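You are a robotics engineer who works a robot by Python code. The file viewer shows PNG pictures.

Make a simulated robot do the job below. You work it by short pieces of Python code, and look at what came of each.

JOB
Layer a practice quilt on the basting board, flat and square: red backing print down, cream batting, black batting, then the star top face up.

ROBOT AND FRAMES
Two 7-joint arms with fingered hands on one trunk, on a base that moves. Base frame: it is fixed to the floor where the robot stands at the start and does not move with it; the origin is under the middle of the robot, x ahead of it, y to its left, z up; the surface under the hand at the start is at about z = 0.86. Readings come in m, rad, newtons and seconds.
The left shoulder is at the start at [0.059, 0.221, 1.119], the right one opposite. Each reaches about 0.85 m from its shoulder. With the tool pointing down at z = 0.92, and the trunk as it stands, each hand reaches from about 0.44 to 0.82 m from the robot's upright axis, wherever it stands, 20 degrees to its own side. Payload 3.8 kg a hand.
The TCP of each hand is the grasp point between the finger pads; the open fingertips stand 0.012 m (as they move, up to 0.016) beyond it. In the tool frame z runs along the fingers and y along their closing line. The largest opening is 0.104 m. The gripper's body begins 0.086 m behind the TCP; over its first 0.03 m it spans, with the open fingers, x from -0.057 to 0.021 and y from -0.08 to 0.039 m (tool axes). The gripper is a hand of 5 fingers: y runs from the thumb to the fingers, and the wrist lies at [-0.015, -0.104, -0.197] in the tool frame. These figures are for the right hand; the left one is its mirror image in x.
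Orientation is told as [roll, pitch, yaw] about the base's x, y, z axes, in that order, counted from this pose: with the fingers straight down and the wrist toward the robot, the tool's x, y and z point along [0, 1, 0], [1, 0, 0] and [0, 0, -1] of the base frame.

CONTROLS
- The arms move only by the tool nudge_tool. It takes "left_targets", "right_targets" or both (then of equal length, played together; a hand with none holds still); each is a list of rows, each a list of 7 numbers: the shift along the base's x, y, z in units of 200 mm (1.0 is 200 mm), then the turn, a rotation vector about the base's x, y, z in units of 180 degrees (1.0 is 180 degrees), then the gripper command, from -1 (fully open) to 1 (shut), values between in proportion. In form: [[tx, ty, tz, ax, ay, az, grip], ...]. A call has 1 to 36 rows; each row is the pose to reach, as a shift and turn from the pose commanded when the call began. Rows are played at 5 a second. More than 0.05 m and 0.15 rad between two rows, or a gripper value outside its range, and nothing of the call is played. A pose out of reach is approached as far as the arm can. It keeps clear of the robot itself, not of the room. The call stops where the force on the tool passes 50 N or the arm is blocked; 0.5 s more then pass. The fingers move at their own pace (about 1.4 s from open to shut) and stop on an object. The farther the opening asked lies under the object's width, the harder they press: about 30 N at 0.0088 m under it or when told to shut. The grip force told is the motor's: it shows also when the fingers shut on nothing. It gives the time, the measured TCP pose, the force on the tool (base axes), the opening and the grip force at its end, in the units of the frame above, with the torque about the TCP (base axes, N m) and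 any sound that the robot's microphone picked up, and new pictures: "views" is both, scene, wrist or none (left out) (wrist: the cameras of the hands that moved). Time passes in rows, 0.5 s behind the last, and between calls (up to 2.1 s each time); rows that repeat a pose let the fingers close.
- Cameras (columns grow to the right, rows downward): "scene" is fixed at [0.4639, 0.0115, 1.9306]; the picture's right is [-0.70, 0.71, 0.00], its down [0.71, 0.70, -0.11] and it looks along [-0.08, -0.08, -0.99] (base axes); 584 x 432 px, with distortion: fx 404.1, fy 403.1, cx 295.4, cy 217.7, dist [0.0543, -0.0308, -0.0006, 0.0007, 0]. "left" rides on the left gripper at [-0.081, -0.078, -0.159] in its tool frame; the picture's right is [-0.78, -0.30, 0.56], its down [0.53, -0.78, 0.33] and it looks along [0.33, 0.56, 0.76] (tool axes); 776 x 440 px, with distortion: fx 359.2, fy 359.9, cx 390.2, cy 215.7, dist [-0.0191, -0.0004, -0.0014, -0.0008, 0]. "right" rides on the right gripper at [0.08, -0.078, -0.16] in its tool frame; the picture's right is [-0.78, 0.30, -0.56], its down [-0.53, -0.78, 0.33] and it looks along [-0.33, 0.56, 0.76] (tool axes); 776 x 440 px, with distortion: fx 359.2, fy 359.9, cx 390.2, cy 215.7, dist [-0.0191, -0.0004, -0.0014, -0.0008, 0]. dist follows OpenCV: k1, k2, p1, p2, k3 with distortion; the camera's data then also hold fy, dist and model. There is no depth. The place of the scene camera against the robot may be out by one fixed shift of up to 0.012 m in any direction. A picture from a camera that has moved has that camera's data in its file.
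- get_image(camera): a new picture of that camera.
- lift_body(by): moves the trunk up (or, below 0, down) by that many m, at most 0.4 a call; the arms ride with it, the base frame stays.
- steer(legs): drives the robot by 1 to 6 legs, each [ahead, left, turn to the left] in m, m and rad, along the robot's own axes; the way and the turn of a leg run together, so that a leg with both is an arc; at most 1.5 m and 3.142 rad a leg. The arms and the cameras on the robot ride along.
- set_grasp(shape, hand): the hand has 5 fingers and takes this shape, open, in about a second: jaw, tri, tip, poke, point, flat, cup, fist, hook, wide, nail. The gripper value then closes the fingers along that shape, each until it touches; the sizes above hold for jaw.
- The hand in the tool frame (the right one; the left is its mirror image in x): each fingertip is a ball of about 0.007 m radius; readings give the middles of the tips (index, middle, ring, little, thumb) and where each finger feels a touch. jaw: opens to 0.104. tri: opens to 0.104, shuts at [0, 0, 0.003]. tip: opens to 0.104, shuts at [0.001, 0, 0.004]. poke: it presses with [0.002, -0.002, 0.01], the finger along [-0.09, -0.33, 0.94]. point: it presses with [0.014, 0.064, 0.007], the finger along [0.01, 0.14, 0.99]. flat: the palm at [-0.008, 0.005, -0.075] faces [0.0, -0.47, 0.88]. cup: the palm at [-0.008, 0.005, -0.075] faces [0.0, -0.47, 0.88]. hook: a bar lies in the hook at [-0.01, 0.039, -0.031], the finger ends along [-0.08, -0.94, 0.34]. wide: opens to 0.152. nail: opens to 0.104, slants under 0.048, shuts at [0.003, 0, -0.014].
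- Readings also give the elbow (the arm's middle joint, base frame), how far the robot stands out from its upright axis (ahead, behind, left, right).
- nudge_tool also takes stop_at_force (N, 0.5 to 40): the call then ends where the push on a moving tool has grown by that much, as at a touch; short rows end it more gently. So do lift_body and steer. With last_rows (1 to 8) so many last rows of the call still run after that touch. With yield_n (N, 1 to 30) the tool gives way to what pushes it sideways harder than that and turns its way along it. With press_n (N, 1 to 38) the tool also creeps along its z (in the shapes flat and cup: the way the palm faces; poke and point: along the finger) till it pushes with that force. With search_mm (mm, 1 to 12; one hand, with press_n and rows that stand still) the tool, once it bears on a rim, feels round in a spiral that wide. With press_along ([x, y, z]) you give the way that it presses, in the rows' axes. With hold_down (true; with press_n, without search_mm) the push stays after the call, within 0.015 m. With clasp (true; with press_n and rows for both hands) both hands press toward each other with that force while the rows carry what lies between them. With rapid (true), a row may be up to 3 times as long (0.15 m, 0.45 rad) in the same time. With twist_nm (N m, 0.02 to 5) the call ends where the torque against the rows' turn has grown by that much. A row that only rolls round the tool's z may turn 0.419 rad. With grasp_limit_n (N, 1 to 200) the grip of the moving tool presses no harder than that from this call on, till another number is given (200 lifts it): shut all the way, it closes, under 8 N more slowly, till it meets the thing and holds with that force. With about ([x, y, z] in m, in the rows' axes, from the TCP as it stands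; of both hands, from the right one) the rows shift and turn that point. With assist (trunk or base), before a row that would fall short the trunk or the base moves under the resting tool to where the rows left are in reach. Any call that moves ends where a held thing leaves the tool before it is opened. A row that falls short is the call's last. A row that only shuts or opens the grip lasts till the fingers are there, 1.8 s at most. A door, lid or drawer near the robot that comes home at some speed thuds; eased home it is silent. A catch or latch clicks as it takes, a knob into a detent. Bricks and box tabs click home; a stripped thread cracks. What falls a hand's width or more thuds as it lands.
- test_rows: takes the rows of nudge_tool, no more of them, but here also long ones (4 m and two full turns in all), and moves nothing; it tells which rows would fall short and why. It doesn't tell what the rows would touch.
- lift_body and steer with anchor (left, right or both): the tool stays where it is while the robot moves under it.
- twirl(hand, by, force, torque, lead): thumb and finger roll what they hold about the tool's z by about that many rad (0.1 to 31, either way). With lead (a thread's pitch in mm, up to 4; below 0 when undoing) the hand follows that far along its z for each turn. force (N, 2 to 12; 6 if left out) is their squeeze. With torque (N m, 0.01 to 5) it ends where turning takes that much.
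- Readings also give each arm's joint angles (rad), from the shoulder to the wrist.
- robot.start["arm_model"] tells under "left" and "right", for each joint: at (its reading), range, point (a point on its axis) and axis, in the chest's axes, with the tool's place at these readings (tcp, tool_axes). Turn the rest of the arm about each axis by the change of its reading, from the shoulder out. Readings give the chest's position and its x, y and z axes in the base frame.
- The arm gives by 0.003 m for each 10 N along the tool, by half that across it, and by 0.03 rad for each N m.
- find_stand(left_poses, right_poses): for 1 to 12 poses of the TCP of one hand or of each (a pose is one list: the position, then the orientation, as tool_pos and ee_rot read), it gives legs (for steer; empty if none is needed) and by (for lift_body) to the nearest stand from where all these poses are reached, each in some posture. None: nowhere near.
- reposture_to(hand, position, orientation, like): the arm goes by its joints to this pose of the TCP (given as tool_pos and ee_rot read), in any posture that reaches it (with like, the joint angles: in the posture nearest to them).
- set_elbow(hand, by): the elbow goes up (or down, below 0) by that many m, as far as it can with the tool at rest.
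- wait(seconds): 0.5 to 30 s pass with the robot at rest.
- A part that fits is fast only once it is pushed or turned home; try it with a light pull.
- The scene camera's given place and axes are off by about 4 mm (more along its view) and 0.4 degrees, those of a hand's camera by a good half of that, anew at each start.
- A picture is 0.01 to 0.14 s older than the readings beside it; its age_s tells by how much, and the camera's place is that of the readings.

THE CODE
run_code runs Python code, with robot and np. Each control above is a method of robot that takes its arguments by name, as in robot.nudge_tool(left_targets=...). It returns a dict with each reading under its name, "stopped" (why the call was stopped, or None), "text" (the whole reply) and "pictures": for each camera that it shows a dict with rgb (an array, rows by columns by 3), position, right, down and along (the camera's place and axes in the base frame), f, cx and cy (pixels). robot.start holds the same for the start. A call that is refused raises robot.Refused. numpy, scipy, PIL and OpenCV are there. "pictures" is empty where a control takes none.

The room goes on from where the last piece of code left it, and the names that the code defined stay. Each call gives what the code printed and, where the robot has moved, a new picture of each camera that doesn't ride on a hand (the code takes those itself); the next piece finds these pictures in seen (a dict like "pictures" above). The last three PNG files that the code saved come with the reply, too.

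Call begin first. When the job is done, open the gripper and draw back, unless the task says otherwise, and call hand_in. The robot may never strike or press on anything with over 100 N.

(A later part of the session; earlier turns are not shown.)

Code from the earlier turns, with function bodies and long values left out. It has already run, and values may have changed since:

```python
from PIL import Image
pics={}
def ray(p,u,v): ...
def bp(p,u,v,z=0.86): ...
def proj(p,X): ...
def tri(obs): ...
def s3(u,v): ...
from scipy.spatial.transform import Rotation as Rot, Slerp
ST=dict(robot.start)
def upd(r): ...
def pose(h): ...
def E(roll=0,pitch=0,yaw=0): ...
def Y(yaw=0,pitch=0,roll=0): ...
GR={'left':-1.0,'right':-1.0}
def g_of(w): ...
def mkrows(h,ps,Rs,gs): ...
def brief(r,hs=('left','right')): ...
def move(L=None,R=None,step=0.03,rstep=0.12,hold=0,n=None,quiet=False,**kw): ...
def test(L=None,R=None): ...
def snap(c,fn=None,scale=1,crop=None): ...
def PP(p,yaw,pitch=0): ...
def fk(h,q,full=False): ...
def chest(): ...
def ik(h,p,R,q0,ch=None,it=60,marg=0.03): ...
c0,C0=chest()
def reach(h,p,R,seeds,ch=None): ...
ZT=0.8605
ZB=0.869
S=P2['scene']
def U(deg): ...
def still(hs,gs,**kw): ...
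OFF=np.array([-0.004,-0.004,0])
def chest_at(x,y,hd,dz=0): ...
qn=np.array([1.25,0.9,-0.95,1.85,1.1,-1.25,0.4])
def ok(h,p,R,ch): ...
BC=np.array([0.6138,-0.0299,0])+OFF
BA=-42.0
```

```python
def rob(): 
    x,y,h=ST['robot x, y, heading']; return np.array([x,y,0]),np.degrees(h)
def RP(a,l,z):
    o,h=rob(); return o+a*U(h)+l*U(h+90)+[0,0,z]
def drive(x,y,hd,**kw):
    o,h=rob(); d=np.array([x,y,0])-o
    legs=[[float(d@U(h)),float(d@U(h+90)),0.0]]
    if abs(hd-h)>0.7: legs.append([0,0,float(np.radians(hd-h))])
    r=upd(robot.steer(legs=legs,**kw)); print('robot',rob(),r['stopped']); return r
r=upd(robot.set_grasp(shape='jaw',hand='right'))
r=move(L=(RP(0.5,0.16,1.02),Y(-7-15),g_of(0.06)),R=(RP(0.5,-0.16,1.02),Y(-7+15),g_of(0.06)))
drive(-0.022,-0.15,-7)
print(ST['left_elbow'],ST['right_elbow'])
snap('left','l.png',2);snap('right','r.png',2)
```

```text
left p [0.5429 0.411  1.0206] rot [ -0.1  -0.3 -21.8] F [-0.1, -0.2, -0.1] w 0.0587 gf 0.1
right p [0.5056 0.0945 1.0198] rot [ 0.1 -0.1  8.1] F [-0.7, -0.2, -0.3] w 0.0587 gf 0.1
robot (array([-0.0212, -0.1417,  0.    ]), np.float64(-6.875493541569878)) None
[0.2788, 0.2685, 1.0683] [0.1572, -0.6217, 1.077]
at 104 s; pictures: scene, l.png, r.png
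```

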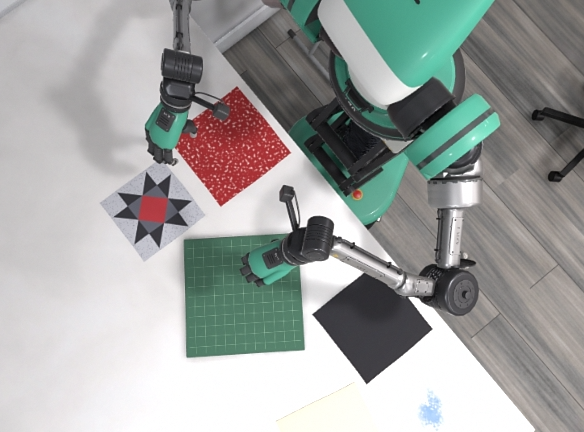

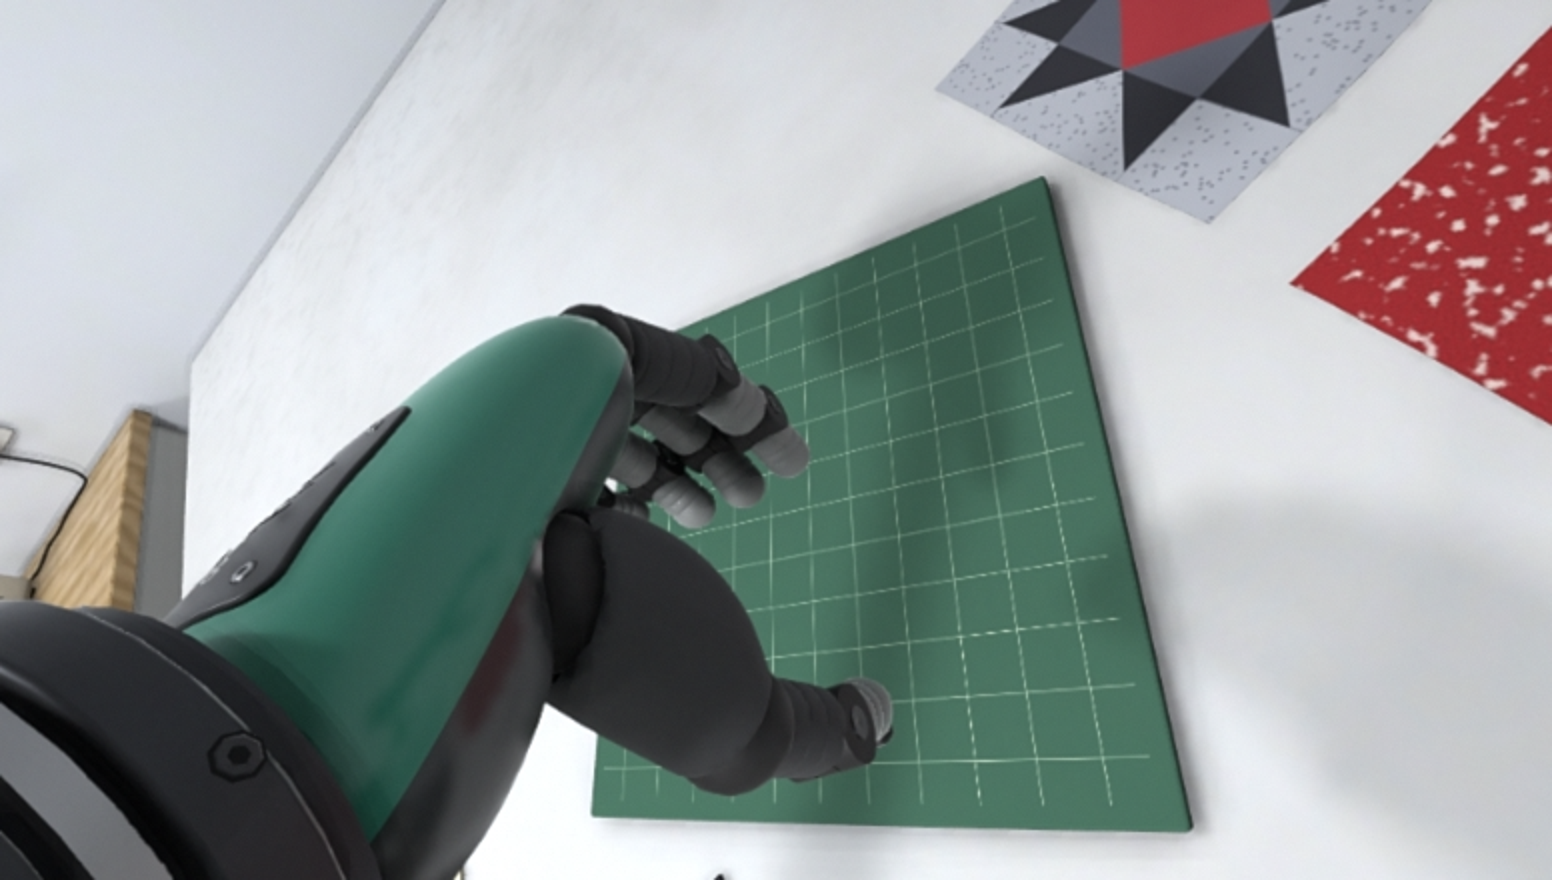

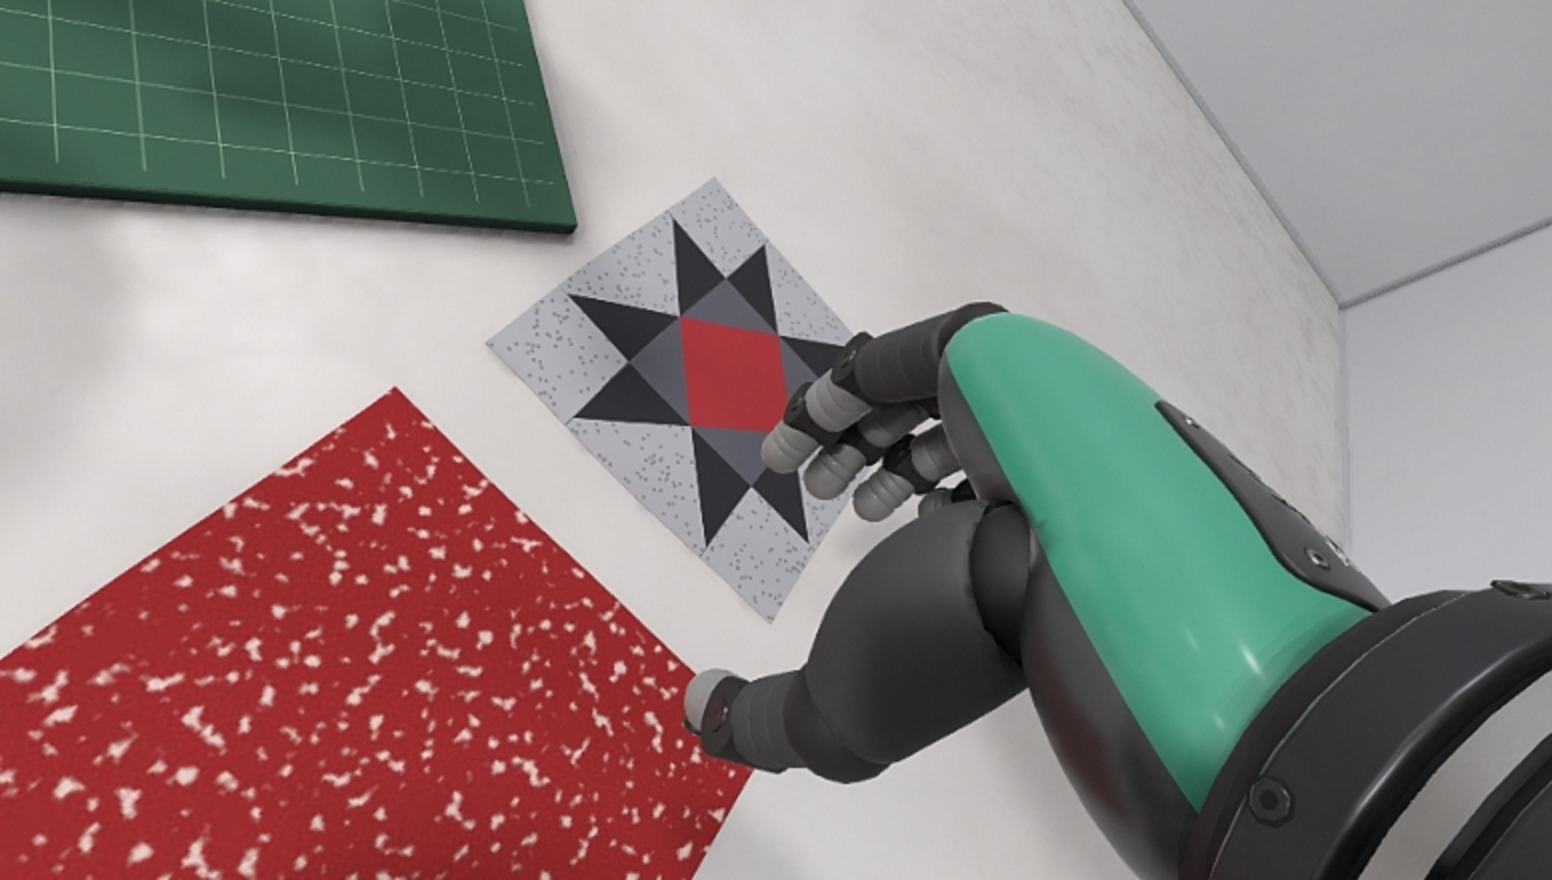

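```python
def h2(p,u,v,z): return bp(p,(u+.5)/2-.5,(v+.5)/2-.5,z)
print(h2(pics['left'],1290,284,ZT+.001),h2(pics['right'],395,386,ZT+.001))
print('star NL',h2(pics['left'],1210,223,ZT+.001),h2(pics['right'],486,343,ZT+.001),'FL',h2(pics['left'],936,89,ZT+.001),h2(pics['right'],714,177,ZT+.001),'NR',h2(pics['right'],771,624,ZT+.001))
print('board',h2(pics['left'],1044,177,ZB),h2(pics['right'],576,226,ZB),h2(pics['left'],1190,828,ZB),h2(pics['left'],592,815,ZB))
rFL=np.array([0.492,-0.240,0]); a=U(-7);b=U(83)
rFM=rFL-0.12*b
for toe in (0,5,10,15):
    print('toe',toe)
    test(L=(rFM-0.042*a+0.097*b+[0,0,0.875],Y(-7-toe)),R=(rFM-0.042*a-0.097*b+[0,0,0.875],Y(-7+toe)))
```

```text
[ 0.4931 -0.2407  0.8615] [ 0.4969 -0.2417  0.8615]
star NL [ 0.5372 -0.2535  0.8615] [ 0.5408 -0.2547  0.8615] FL [ 0.7328 -0.2758  0.8615] [ 0.7374 -0.2776  0.8615] NR [ 0.518  -0.4508  0.8615]
board [ 0.6204 -0.2435  0.869 ] [ 0.6243 -0.2446  0.869 ] [ 0.3985 -0.048   0.869 ] [0.5949 0.1754 0.869 ]
toe 0
every row is in reach
left fingertips at the last pose, as now bent (base frame): [[0.484, -0.266, 0.872], [0.486, -0.25, 0.872], [0.489, -0.233, 0.875], [0.493, -0.219, 0.889], [0.41, -0.251, 0.873]]
right fingertips at the last pose, as now bent (base frame): [[0.461, -0.449, 0.871], [0.46, -0.466, 0.871], [0.458, -0.482, 0.876], [0.458, -0.498, 0.888], [0.386, -0.445, 0.872]]
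toe 5
every row is in reach
left fingertips at the last pose, as now bent (base frame): [[0.483, -0.27, 0.872], [0.486, -0.253, 0.872], [0.491, -0.237, 0.875], [0.496, -0.223, 0.889], [0.411, -0.248, 0.873]]
right fingertips at the last pose, as now bent (base frame): [[0.461, -0.445, 0.871], [0.461, -0.462, 0.871], [0.461, -0.479, 0.876], [0.462, -0.494, 0.888], [0.386, -0.449, 0.873]]
toe 10
every row is in reach
left fingertips at the last pose, as now bent (base frame): [[0.481, -0.273, 0.872], [0.486, -0.256, 0.872], [0.492, -0.24, 0.875], [0.498, -0.228, 0.889], [0.411, -0.245, 0.873]]
right fingertips at the last pose, as now bent (base frame): [[0.46, -0.442, 0.871], [0.462, -0.459, 0.871], [0.463, -0.476, 0.876], [0.466, -0.491, 0.888], [0.386, -0.452, 0.873]]
toe 15
every row is in reach
left fingertips at the last pose, as now bent (base frame): [[0.48, -0.275, 0.872], [0.486, -0.26, 0.872], [0.493, -0.244, 0.875], [0.501, -0.232, 0.889], [0.413, -0.242, 0.873]]
right fingertips at the last pose, as now bent (base frame): [[0.459, -0.439, 0.871], [0.463, -0.456, 0.871], [0.465, -0.472, 0.876], [0.469, -0.487, 0.888], [0.386, -0.455, 0.873]]
at 104 s; pictures: scene
```

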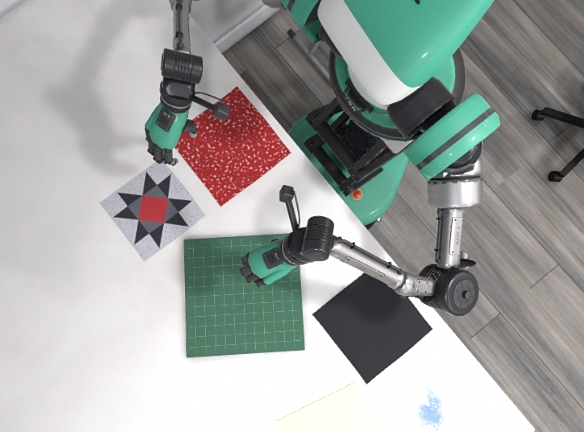

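```python
rFL=np.array([0.495,-0.241,0]); rFM=rFL-0.12*b
toe=13
pL=rFM-0.044*a+0.098*b; pR=rFM-0.044*a-0.098*b
r=move(L=(pL+[0,0,0.93],Y(-7-toe),g_of(0.057)),R=(pR+[0,0,0.93],Y(-7+toe),g_of(0.057)))
r=move(L=(pL+[0,0,0.881],Y(-7-toe)),R=(pR+[0,0,0.881],Y(-7+toe)),step=0.015)
print(ST['left_joint angles'],ST['left_elbow'],ST['right_joint angles'],ST['right_elbow'])
snap('left','l.png',2);snap('right','r.png',2)
```

```text
left p [ 0.4494 -0.2543  0.9289] rot [  0.2   0.2 -19.9] F [-0.1, -0.4, 0.4] w 0.0582 gf 0.1
right p [ 0.4254 -0.4511  0.9314] rot [-0.1  0.   6.1] F [0.2, -0.5, 0.3] w 0.0566 gf 0.0
left p [ 0.4495 -0.2581  0.8827] rot [ -0.2  -0.2 -20. ] F [-0.3, 0.2, -0.5] w 0.0582 gf 0.0
right p [ 0.4234 -0.453   0.8798] rot [-0.1  0.   6.1] F [-0.3, -0.4, 0.6] w 0.0566 gf 0.0
[1.304, 0.356, -1.269, 1.934, 0.614, -1.588, 1.154] [0.3347, 0.1147, 1.0048] [1.012, 1.386, -0.934, 2.22, 1.037, -1.042, 0.665] [0.0434, -0.6599, 1.079]
at 109 s; pictures: scene, l.png, r.png
```

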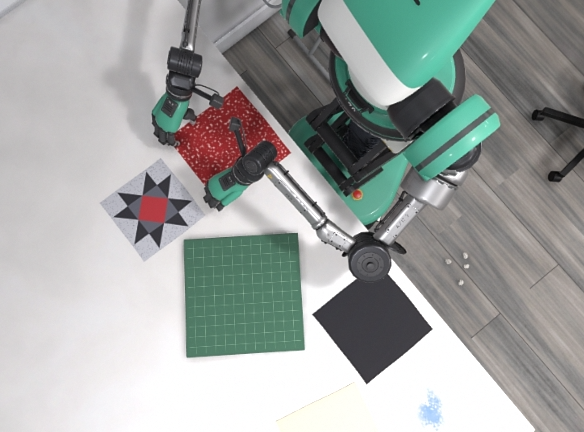

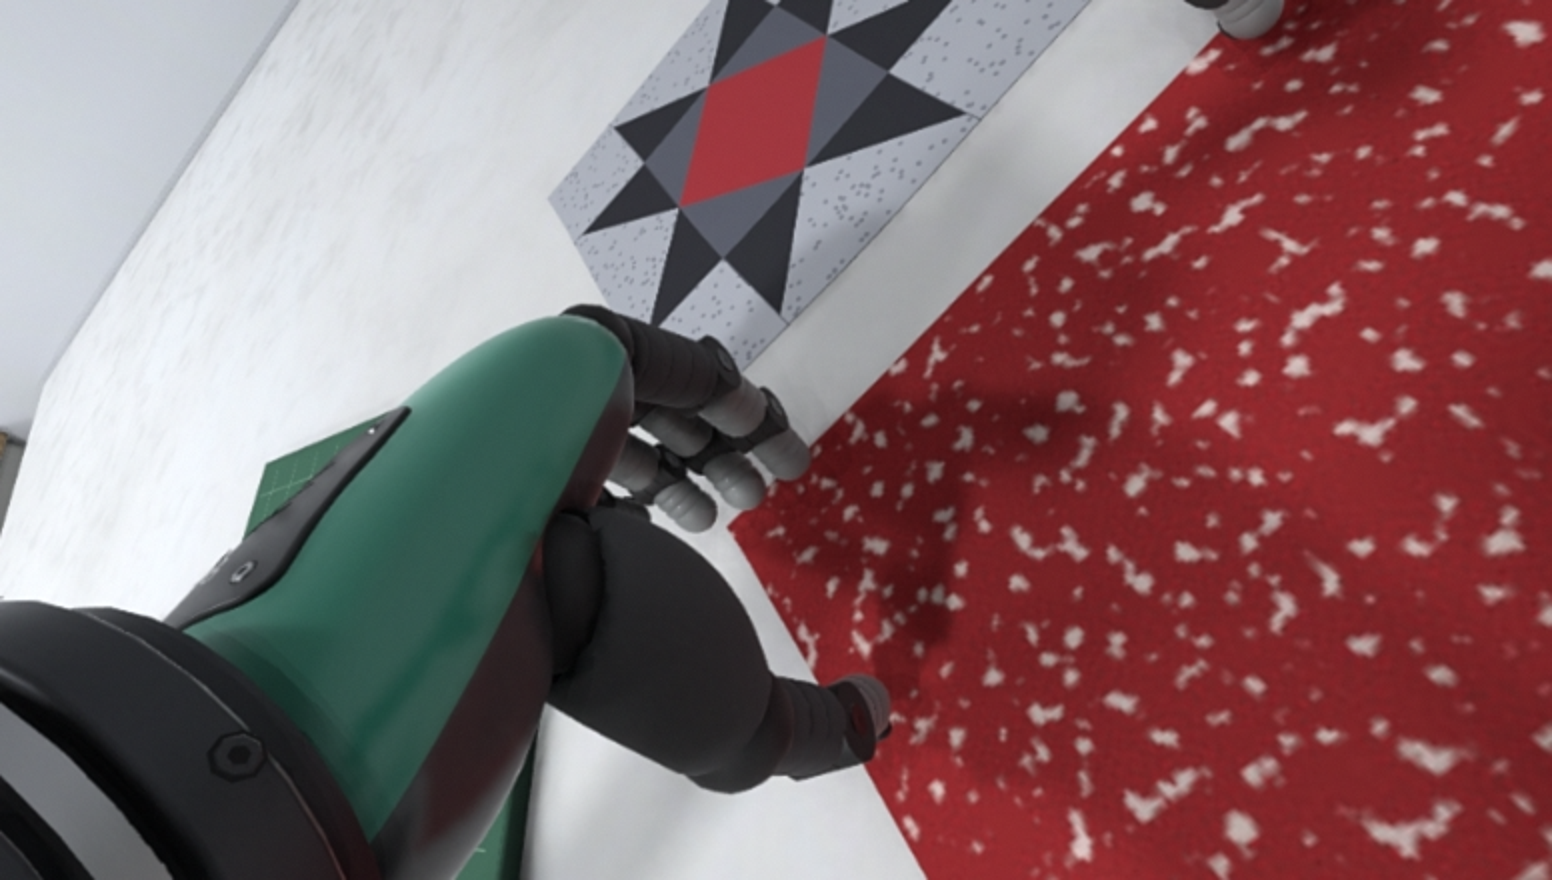

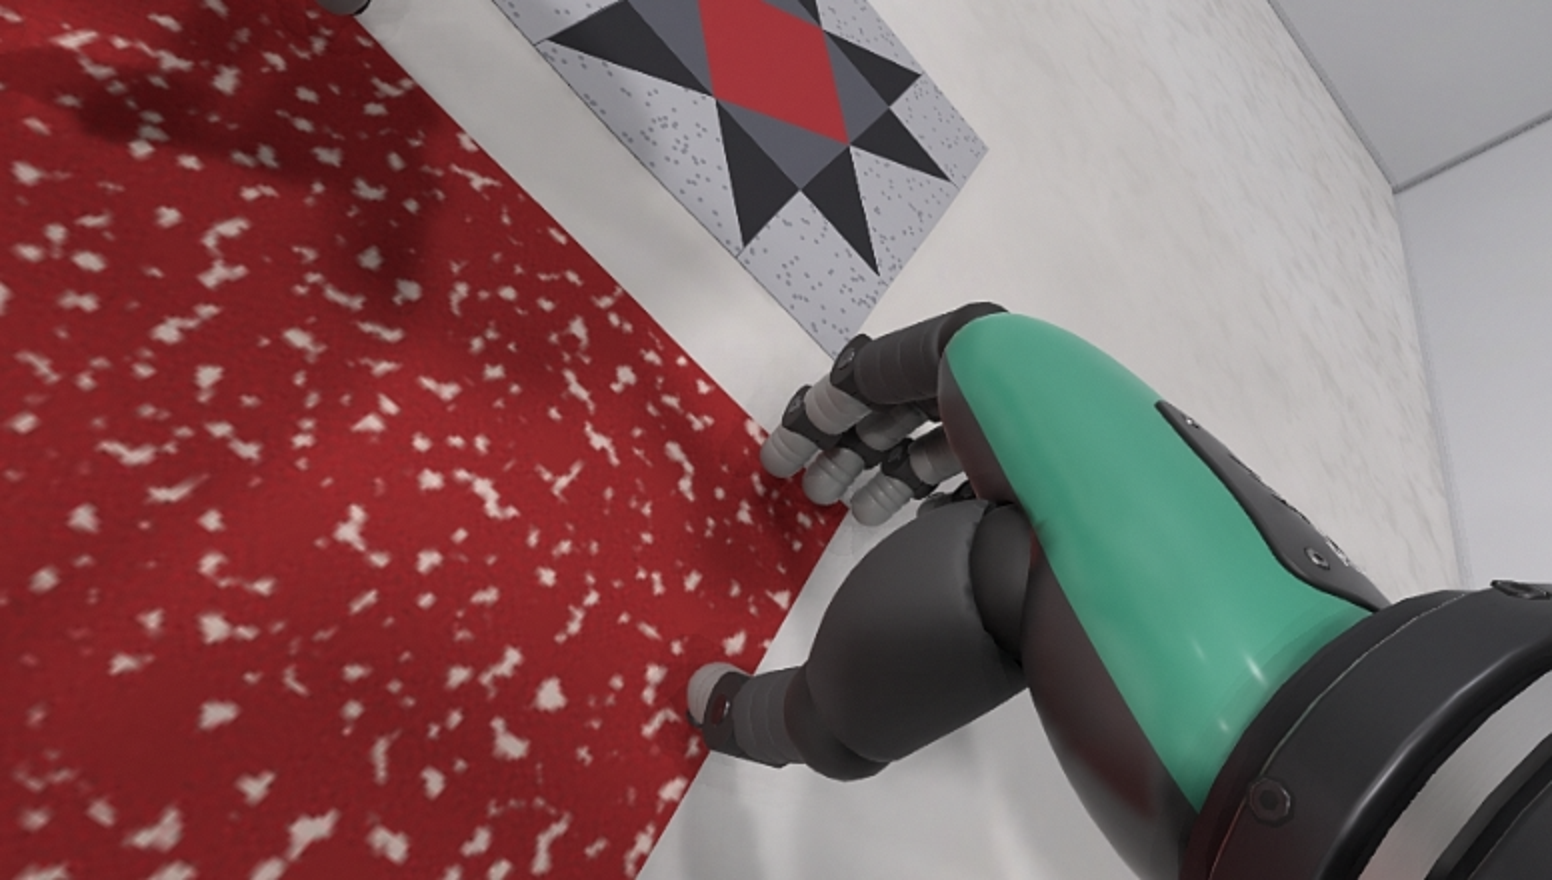

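```python
def info(hs=('left','right')):
    for h in hs: print(h,'w',ST[h+'_grip_width'],'gf',ST[h+'_gripper_force'],'idx',ST[h+'_fingertips'][0],'mid',ST[h+'_fingertips'][1],'th',ST[h+'_fingertips'][4],'elb',ST[h+'_elbow'])
def pinch(w0,shiftL=None,shiftR=None,press=3,lim=8,nstep=7):
    hs=[h for h,s in(('left',shiftL),('right',shiftR)) if s is not None]
    still(hs,[g_of(w0)]*8,press_n=press,grasp_limit_n=lim)
    a_={}
    for h,s in(('left',shiftL),('right',shiftR)):
        if s is None: continue
        rows=[]
        for i in range(1,nstep+1):
            f=i/nstep; rows.append(list(np.array(s)*f/0.2)+[0,0,0,g_of(w0*(1-f))])
        rows+= [rows[-1]]*6
        a_[h+'_targets']=rows; GR[h]=1
    r=upd(robot.nudge_tool(**a_,press_n=press,grasp_limit_n=lim)); brief(r,hs); info(hs); return r
def both(fn='lr.png',sc=False):
    L=snap('left')['rgb'];R=snap('right')['rgb']
    Image.fromarray(np.concatenate([L,R],0)).resize((1164,1320),Image.BICUBIC).save(fn)
    if sc: snap('scene','s.png',3,crop=(90,80,450,432))
r=move(L=(pL+[0,0,0.876],Y(-7-toe)),R=(pR+[0,0,0.876],Y(-7+toe)),step=0.003)
pinch(0.057,-0.006*b,0.006*b)
both('a.png')
r=move(L=(pose('left')[0]+[0,0,0.03],None),R=(pose('right')[0]+[0,0,0.03],None),step=0.005); info()
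both('b.png',True)
```

```text
left p [ 0.448  -0.2575  0.8759] rot [ -0.2  -0.2 -20. ] F [0.0, 1.1, -0.1] w 0.0582 gf 0.1
right p [ 0.4253 -0.4523  0.8764] rot [-0.1  0.   6.1] F [-0.5, -1.4, -0.1] w 0.0566 gf 0.0
left p [ 0.4474 -0.2566  0.872 ] rot [ -0.2  -0.2 -20. ] F [-0.3, -1.3, 3.9] w 0.0567 gf 0.2
right p [ 0.4251 -0.4501  0.8717] rot [-0.1 -0.2  6.1] F [0.4, 1.5, 2.9] w 0.0567 gf 0.0
   tips [-0.0059, 0.0358, 0.0041] [0.0, -0.0355, 0.0025] touch None meanF [0.15, -0.35, 1.72]
   tips [0.0057, 0.0363, 0.0043] [0.0001, -0.0366, 0.0026] touch None meanF [0.11, 0.43, 1.97]
STOPPED: stopped in row 5 (left hand): the held thing left the tool; the commanded pose is now the measured one
left p [ 0.4467 -0.262   0.8726] rot [ -0.2  -0.3 -20. ] F [0.9, -1.1, 3.3] w 0.018 gf 6.7
right p [ 0.4252 -0.4478  0.8699] rot [-0.2 -0.1  6. ] F [-0.7, -0.4, 1.2] w 0.0178 gf 7.9
left w 0.018 gf 6.7 idx [-0.0054, 0.0149, 0.0039] mid [0.0111, 0.0163, 0.0036] th [0.0002, -0.0152, 0.0018] elb [0.3319, 0.1096, 0.9978]
right w 0.0178 gf 7.9 idx [0.0063, 0.0133, 0.0025] mid [-0.0111, 0.0147, 0.0028] th [0.0008, -0.0074, -0.0001] elb [0.0535, -0.6566, 1.0761]
STOPPED: stopped in row 5 (right hand): the held thing left the tool; the commanded pose is now the measured one
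left p [ 0.4477 -0.2628  0.8857] rot [ -0.2  -0.2 -20. ] F [0.2, 0.4, -0.2] w 0.0 gf 7.7
right p [ 0.4255 -0.4489  0.8849] rot [-0.2  0.1  6. ] F [-0.8, -0.3, 0.2] w 0.0012 gf 0.1
left w 0.0 gf 7.7 idx [-0.007, 0.0055, 0.0041] mid [0.0125, 0.0034, 0.0051] th [0.0014, -0.0076, 0.0056] elb [0.334, 0.1064, 1.0021]
right w 0.0012 gf 0.1 idx [0.006, 0.0084, 0.0038] mid [-0.0116, 0.0075, 0.0042] th [-0.0004, -0.0065, 0.0033] elb [0.0485, -0.6576, 1.0763]
at 119 s; pictures: scene, a.png, b.png, s.png
```

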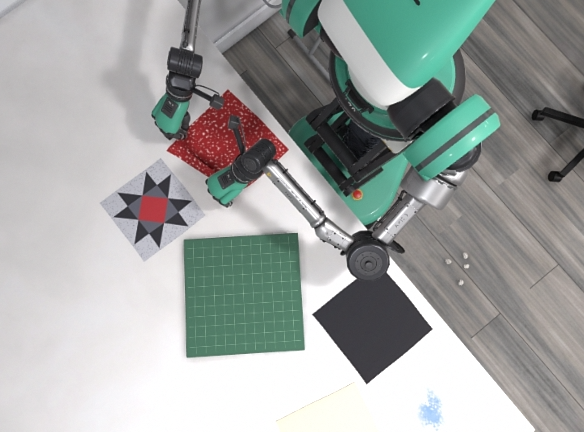

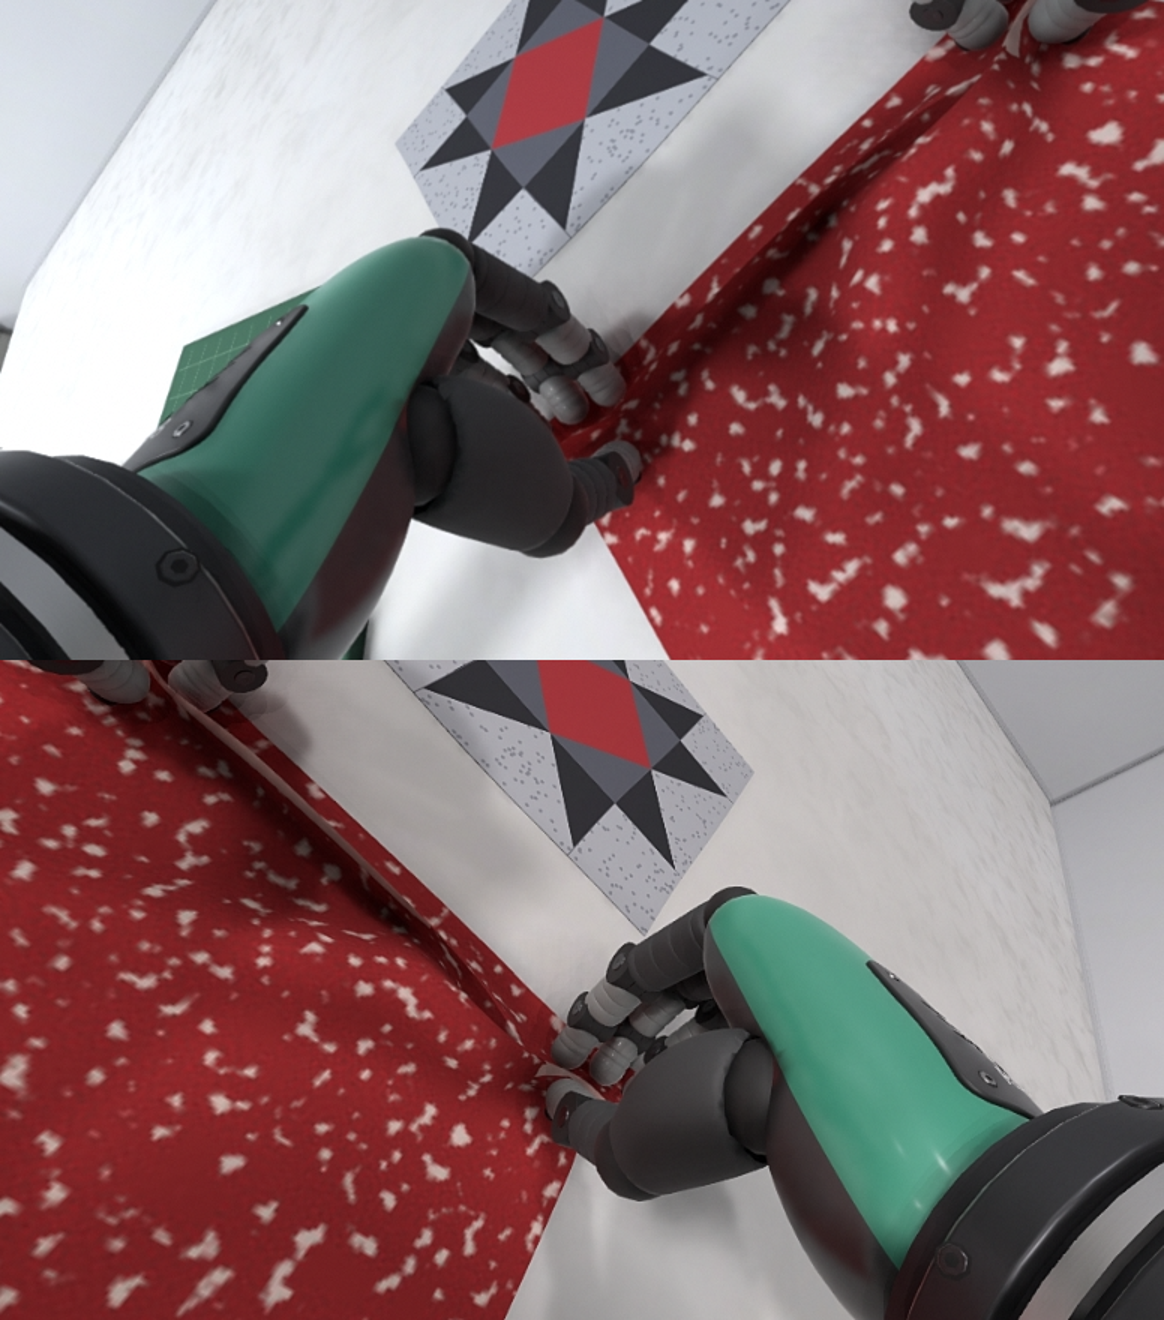

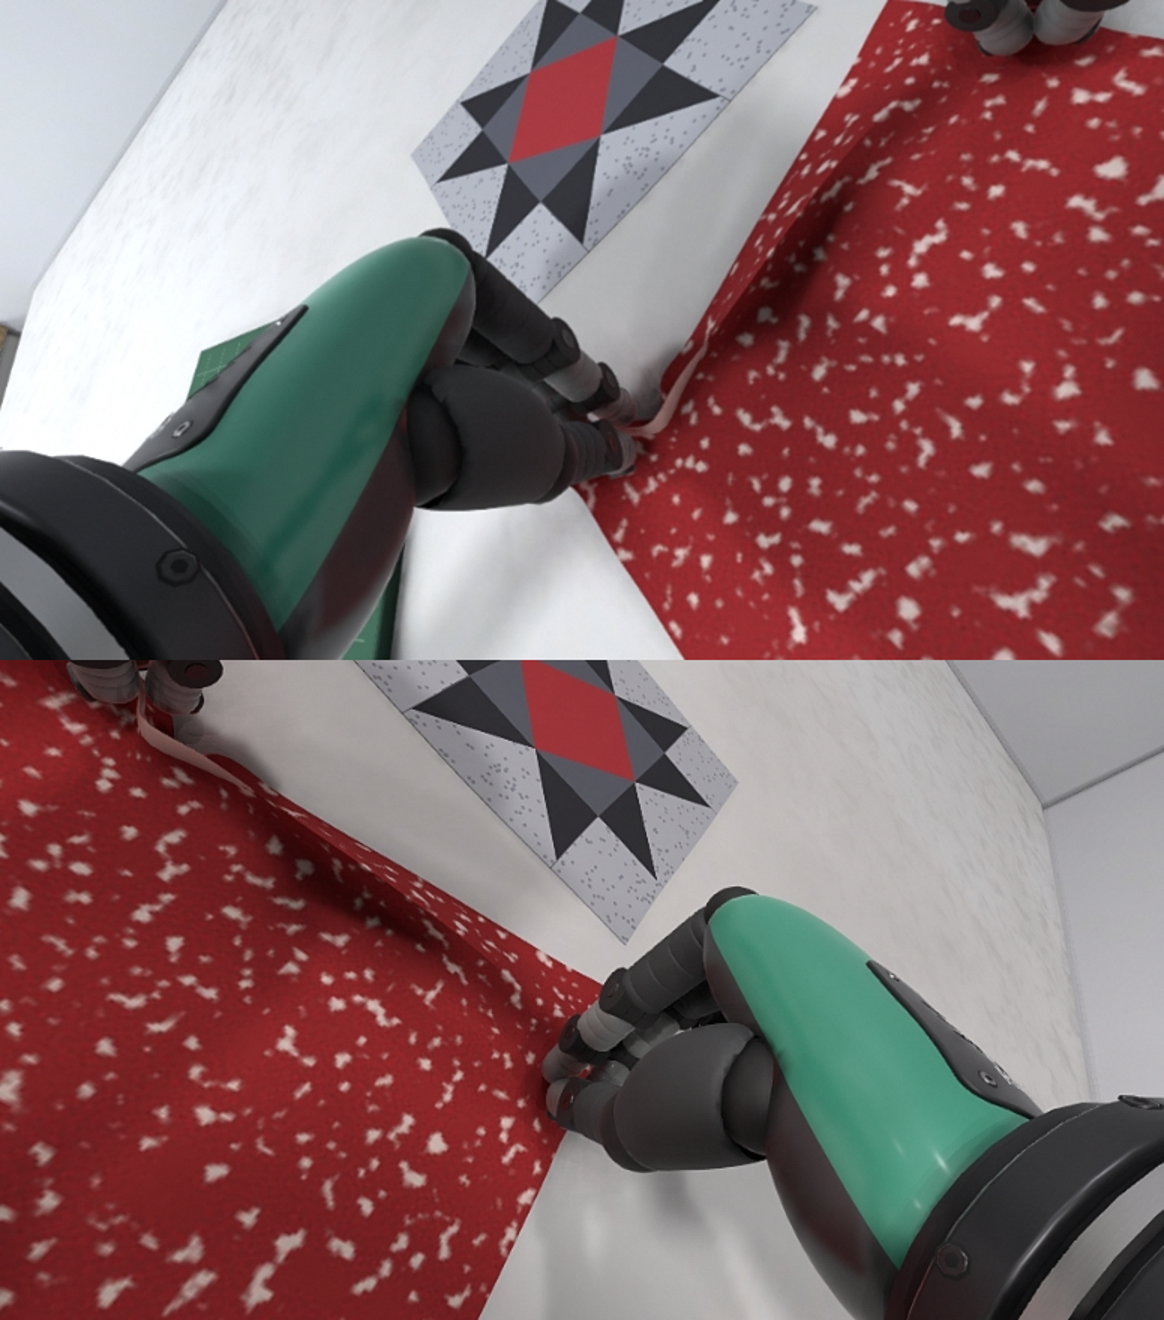

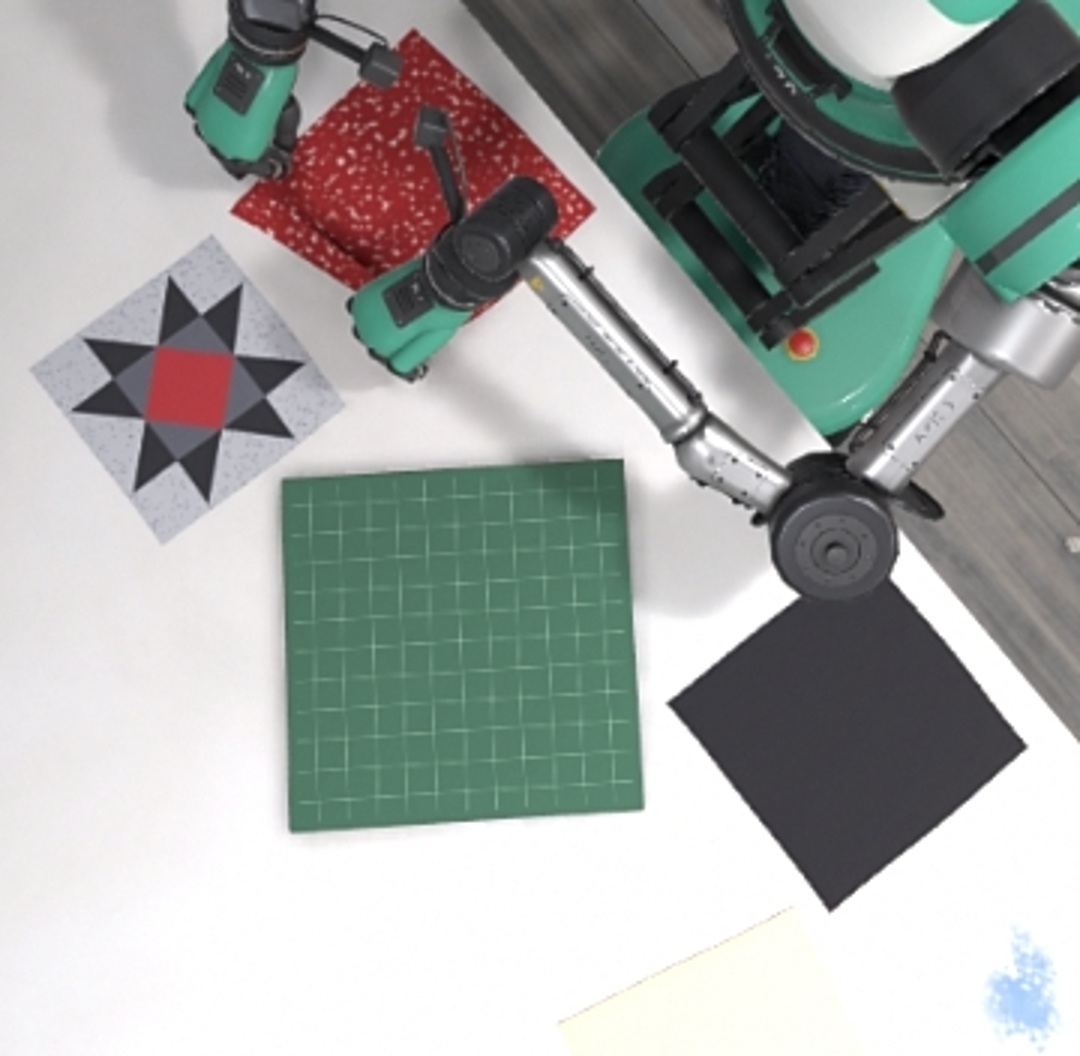

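```python
r=move(L=(None,None,g_of(0.066)),R=(None,None,g_of(0.066)),hold=3)
r=move(L=(pL+[0.0,0,0.92],Y(-7-toe)),R=(pR+[0,0,0.92],Y(-7+toe)),step=0.015)
both('b.png',True)
```

```text
left p [ 0.4476 -0.2628  0.8856] rot [ -0.2  -0.2 -20. ] F [0.6, 0.0, -0.5] w 0.0659 gf 0.1
right p [ 0.4254 -0.4489  0.8849] rot [-0.2  0.1  6. ] F [0.1, -0.1, 1.5] w 0.0662 gf 0.1
left p [ 0.4483 -0.2564  0.9207] rot [  0.    0.2 -19.9] F [-0.1, 0.2, -0.7] w 0.0659 gf 0.1
right p [ 0.425  -0.4502  0.9213] rot [-0.2 -0.1  6. ] F [-0.5, -0.4, 0.4] w 0.0661 gf 0.2
at 121 s; pictures: scene, b.png, s.png
```

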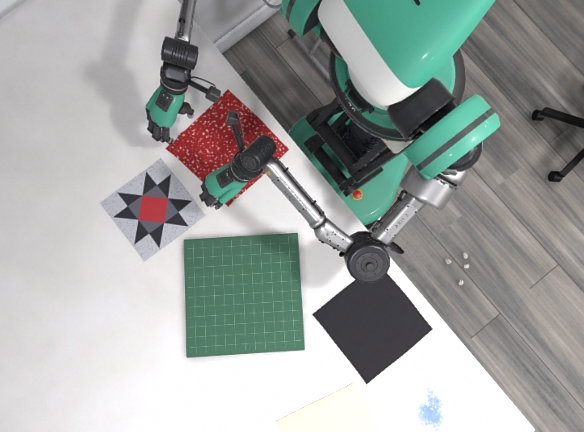

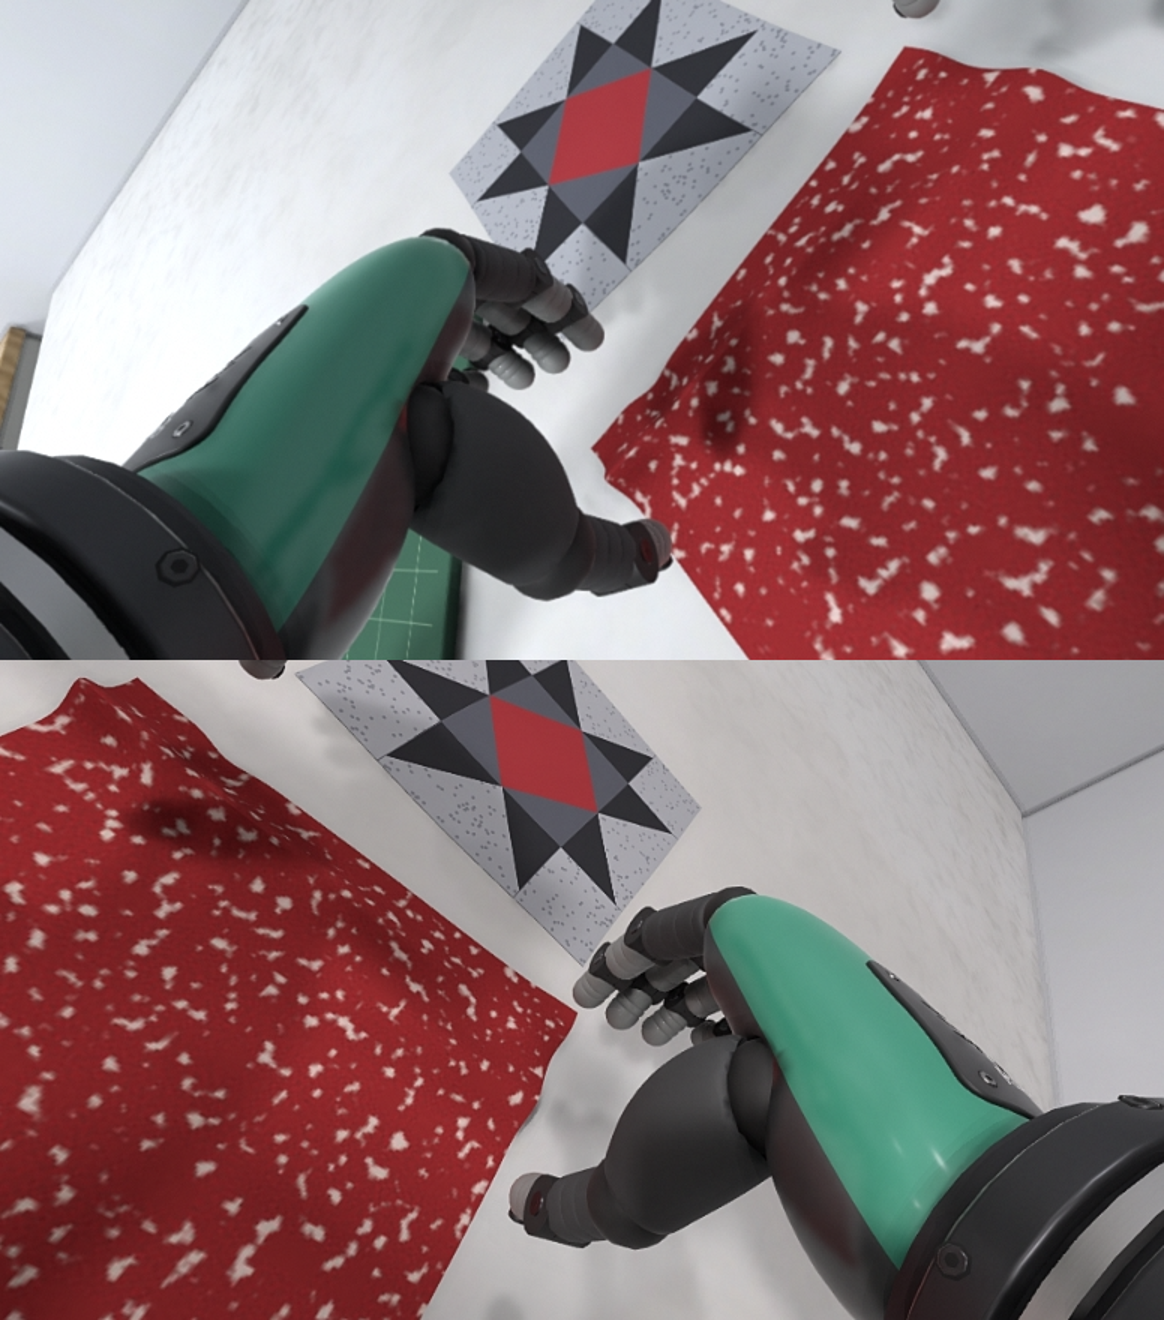

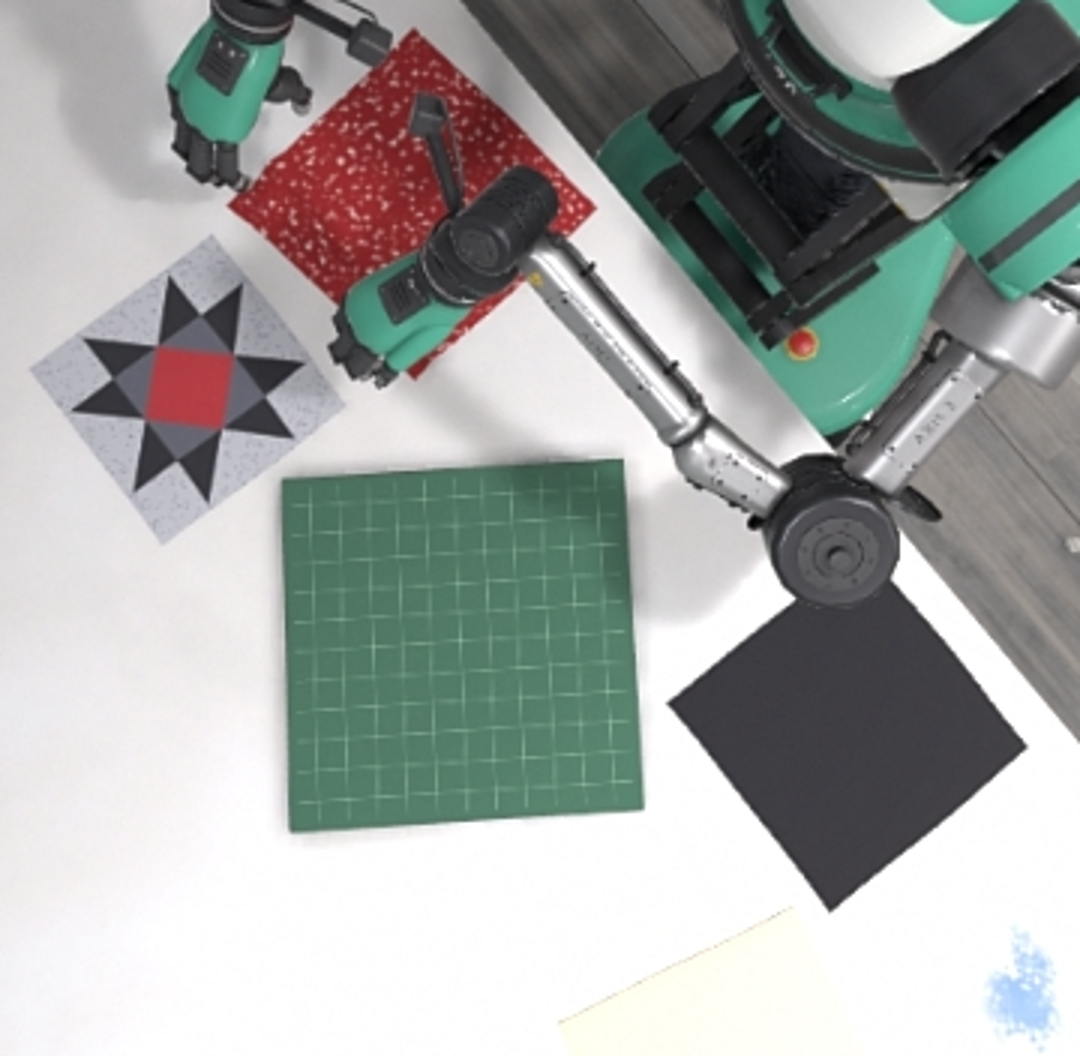

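```python
A={c:snap(c) for c in('left','right')}
r=upd(robot.wait(seconds=10))
B={c:snap(c) for c in('left','right')}
def crop(p,box,s): 
    im=Image.fromarray(p['rgb']).crop(box); return np.array(im.resize((im.width*s,im.height*s),Image.BICUBIC))
Image.fromarray(np.concatenate([np.concatenate([crop(X['right'],(0,0,200,120),4),crop(X['left'],(576,0,776,120),4)],1) for X in(A,B)],0)).save('a.png')
print(tri([(B['left'],594/1.5,447/1.5),(B['right'],137/1.5,18/1.5)]))
print(tri([(B['left'],605/1.5,479/1.5),(B['right'],82/1.5,18/1.5)]))
print(tri([(B['left'],904/1.5,46/1.5),(B['right'],577/1.5,(1016-660)/1.5)]))
print(tri([(B['left'],1040/1.5,69/1.5),(B['right'],541/1.5,(1100-660)/1.5)]))
```

```text
[ 0.4845 -0.2274  0.8552]
[ 0.4643 -0.2245  0.8629]
[ 0.4954 -0.4662  0.8522]
[ 0.4374 -0.4649  0.8619]
at 131 s; pictures: scene, a.png
```

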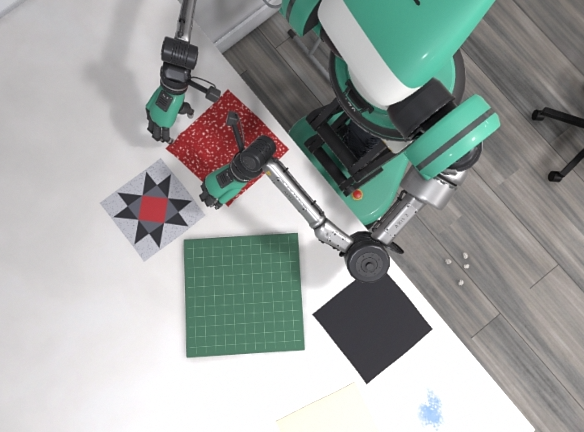

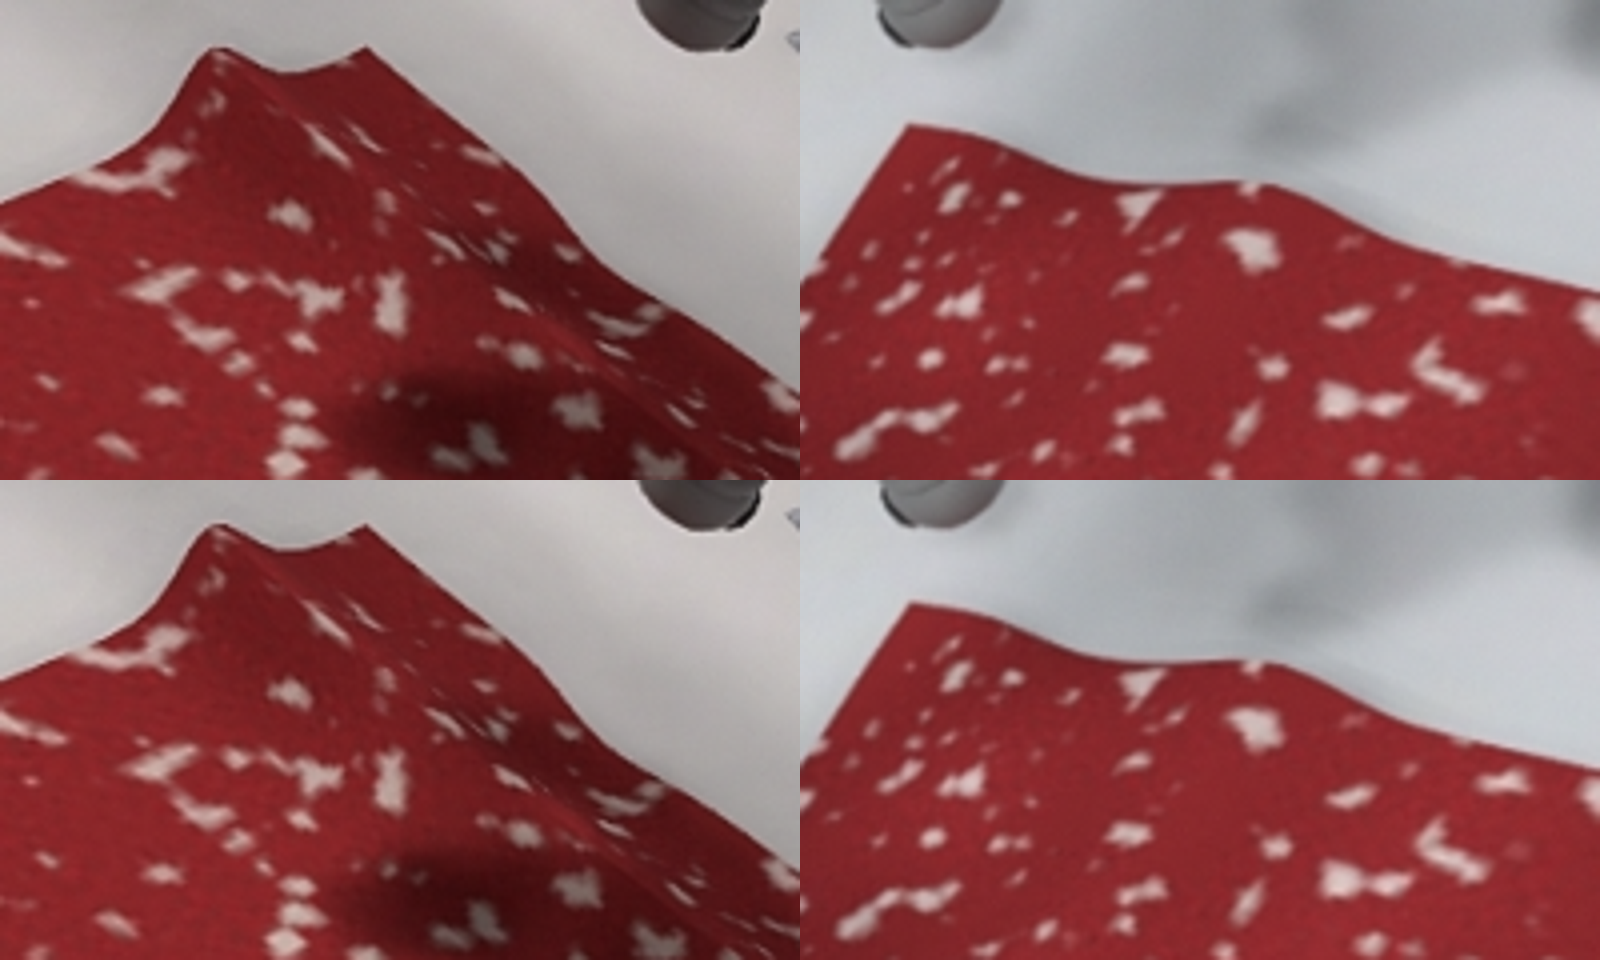

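```python
# fingers (index, middle, ring) along the ridge, which runs roughly along -b from (0.464,-0.226)
r=move(L=(None,None,g_of(0.04)),hold=1,quiet=True)
tgt=np.array([0.464,-0.245,0])-0.027*U(-17)
r=move(L=(tgt+[0,0,0.89],Y(-17)),step=0.015)
r=move(L=(tgt+[0,0,0.868],Y(-17)),step=0.002,stop_at_force=2)
r=still(['left'],[g_of(0.04)]*10,press_n=6)
both('a.png')
r=move(L=(pL+[0.0,0,0.92],Y(-7-toe)),step=0.01)
Cc={c:snap(c) for c in('left','right')}
Image.fromarray(np.concatenate([np.concatenate([crop(X['right'],(0,0,200,120),4),crop(X['left'],(360,230,560,350),4)],1) for X in(B,Cc)],0)).save('b.png')
```

```text
left p [ 0.4383 -0.2369  0.8908] rot [ -0.2  -0.2 -17.1] F [-0.3, -0.1, 0.1] w 0.0408 gf 0.0
STOPPED: stopped in row 12 (left hand): the force on the tool changed by as much as was asked; the commanded pose now lies on the row's line, as far along as the tool got
left p [ 0.4375 -0.2364  0.8719] rot [ -0.2  -0.3 -17.2] F [-0.6, -0.2, 1.1] w 0.0409 gf 0.1
left p [ 0.4374 -0.2369  0.8716] rot [ -0.2  -0.3 -17.2] F [0.8, -0.1, 4.3] w 0.0424 gf 0.3
   tips [-0.0054, 0.0266, 0.004] [0.0006, -0.0283, 0.0012] touch None meanF [0.18, 0.18, 5.31]
left p [ 0.448  -0.2577  0.9186] rot [  0.1   0.2 -19.8] F [-0.6, 0.9, 0.0] w 0.037 gf 0.1
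at 141 s; pictures: scene, a.png, b.png
```

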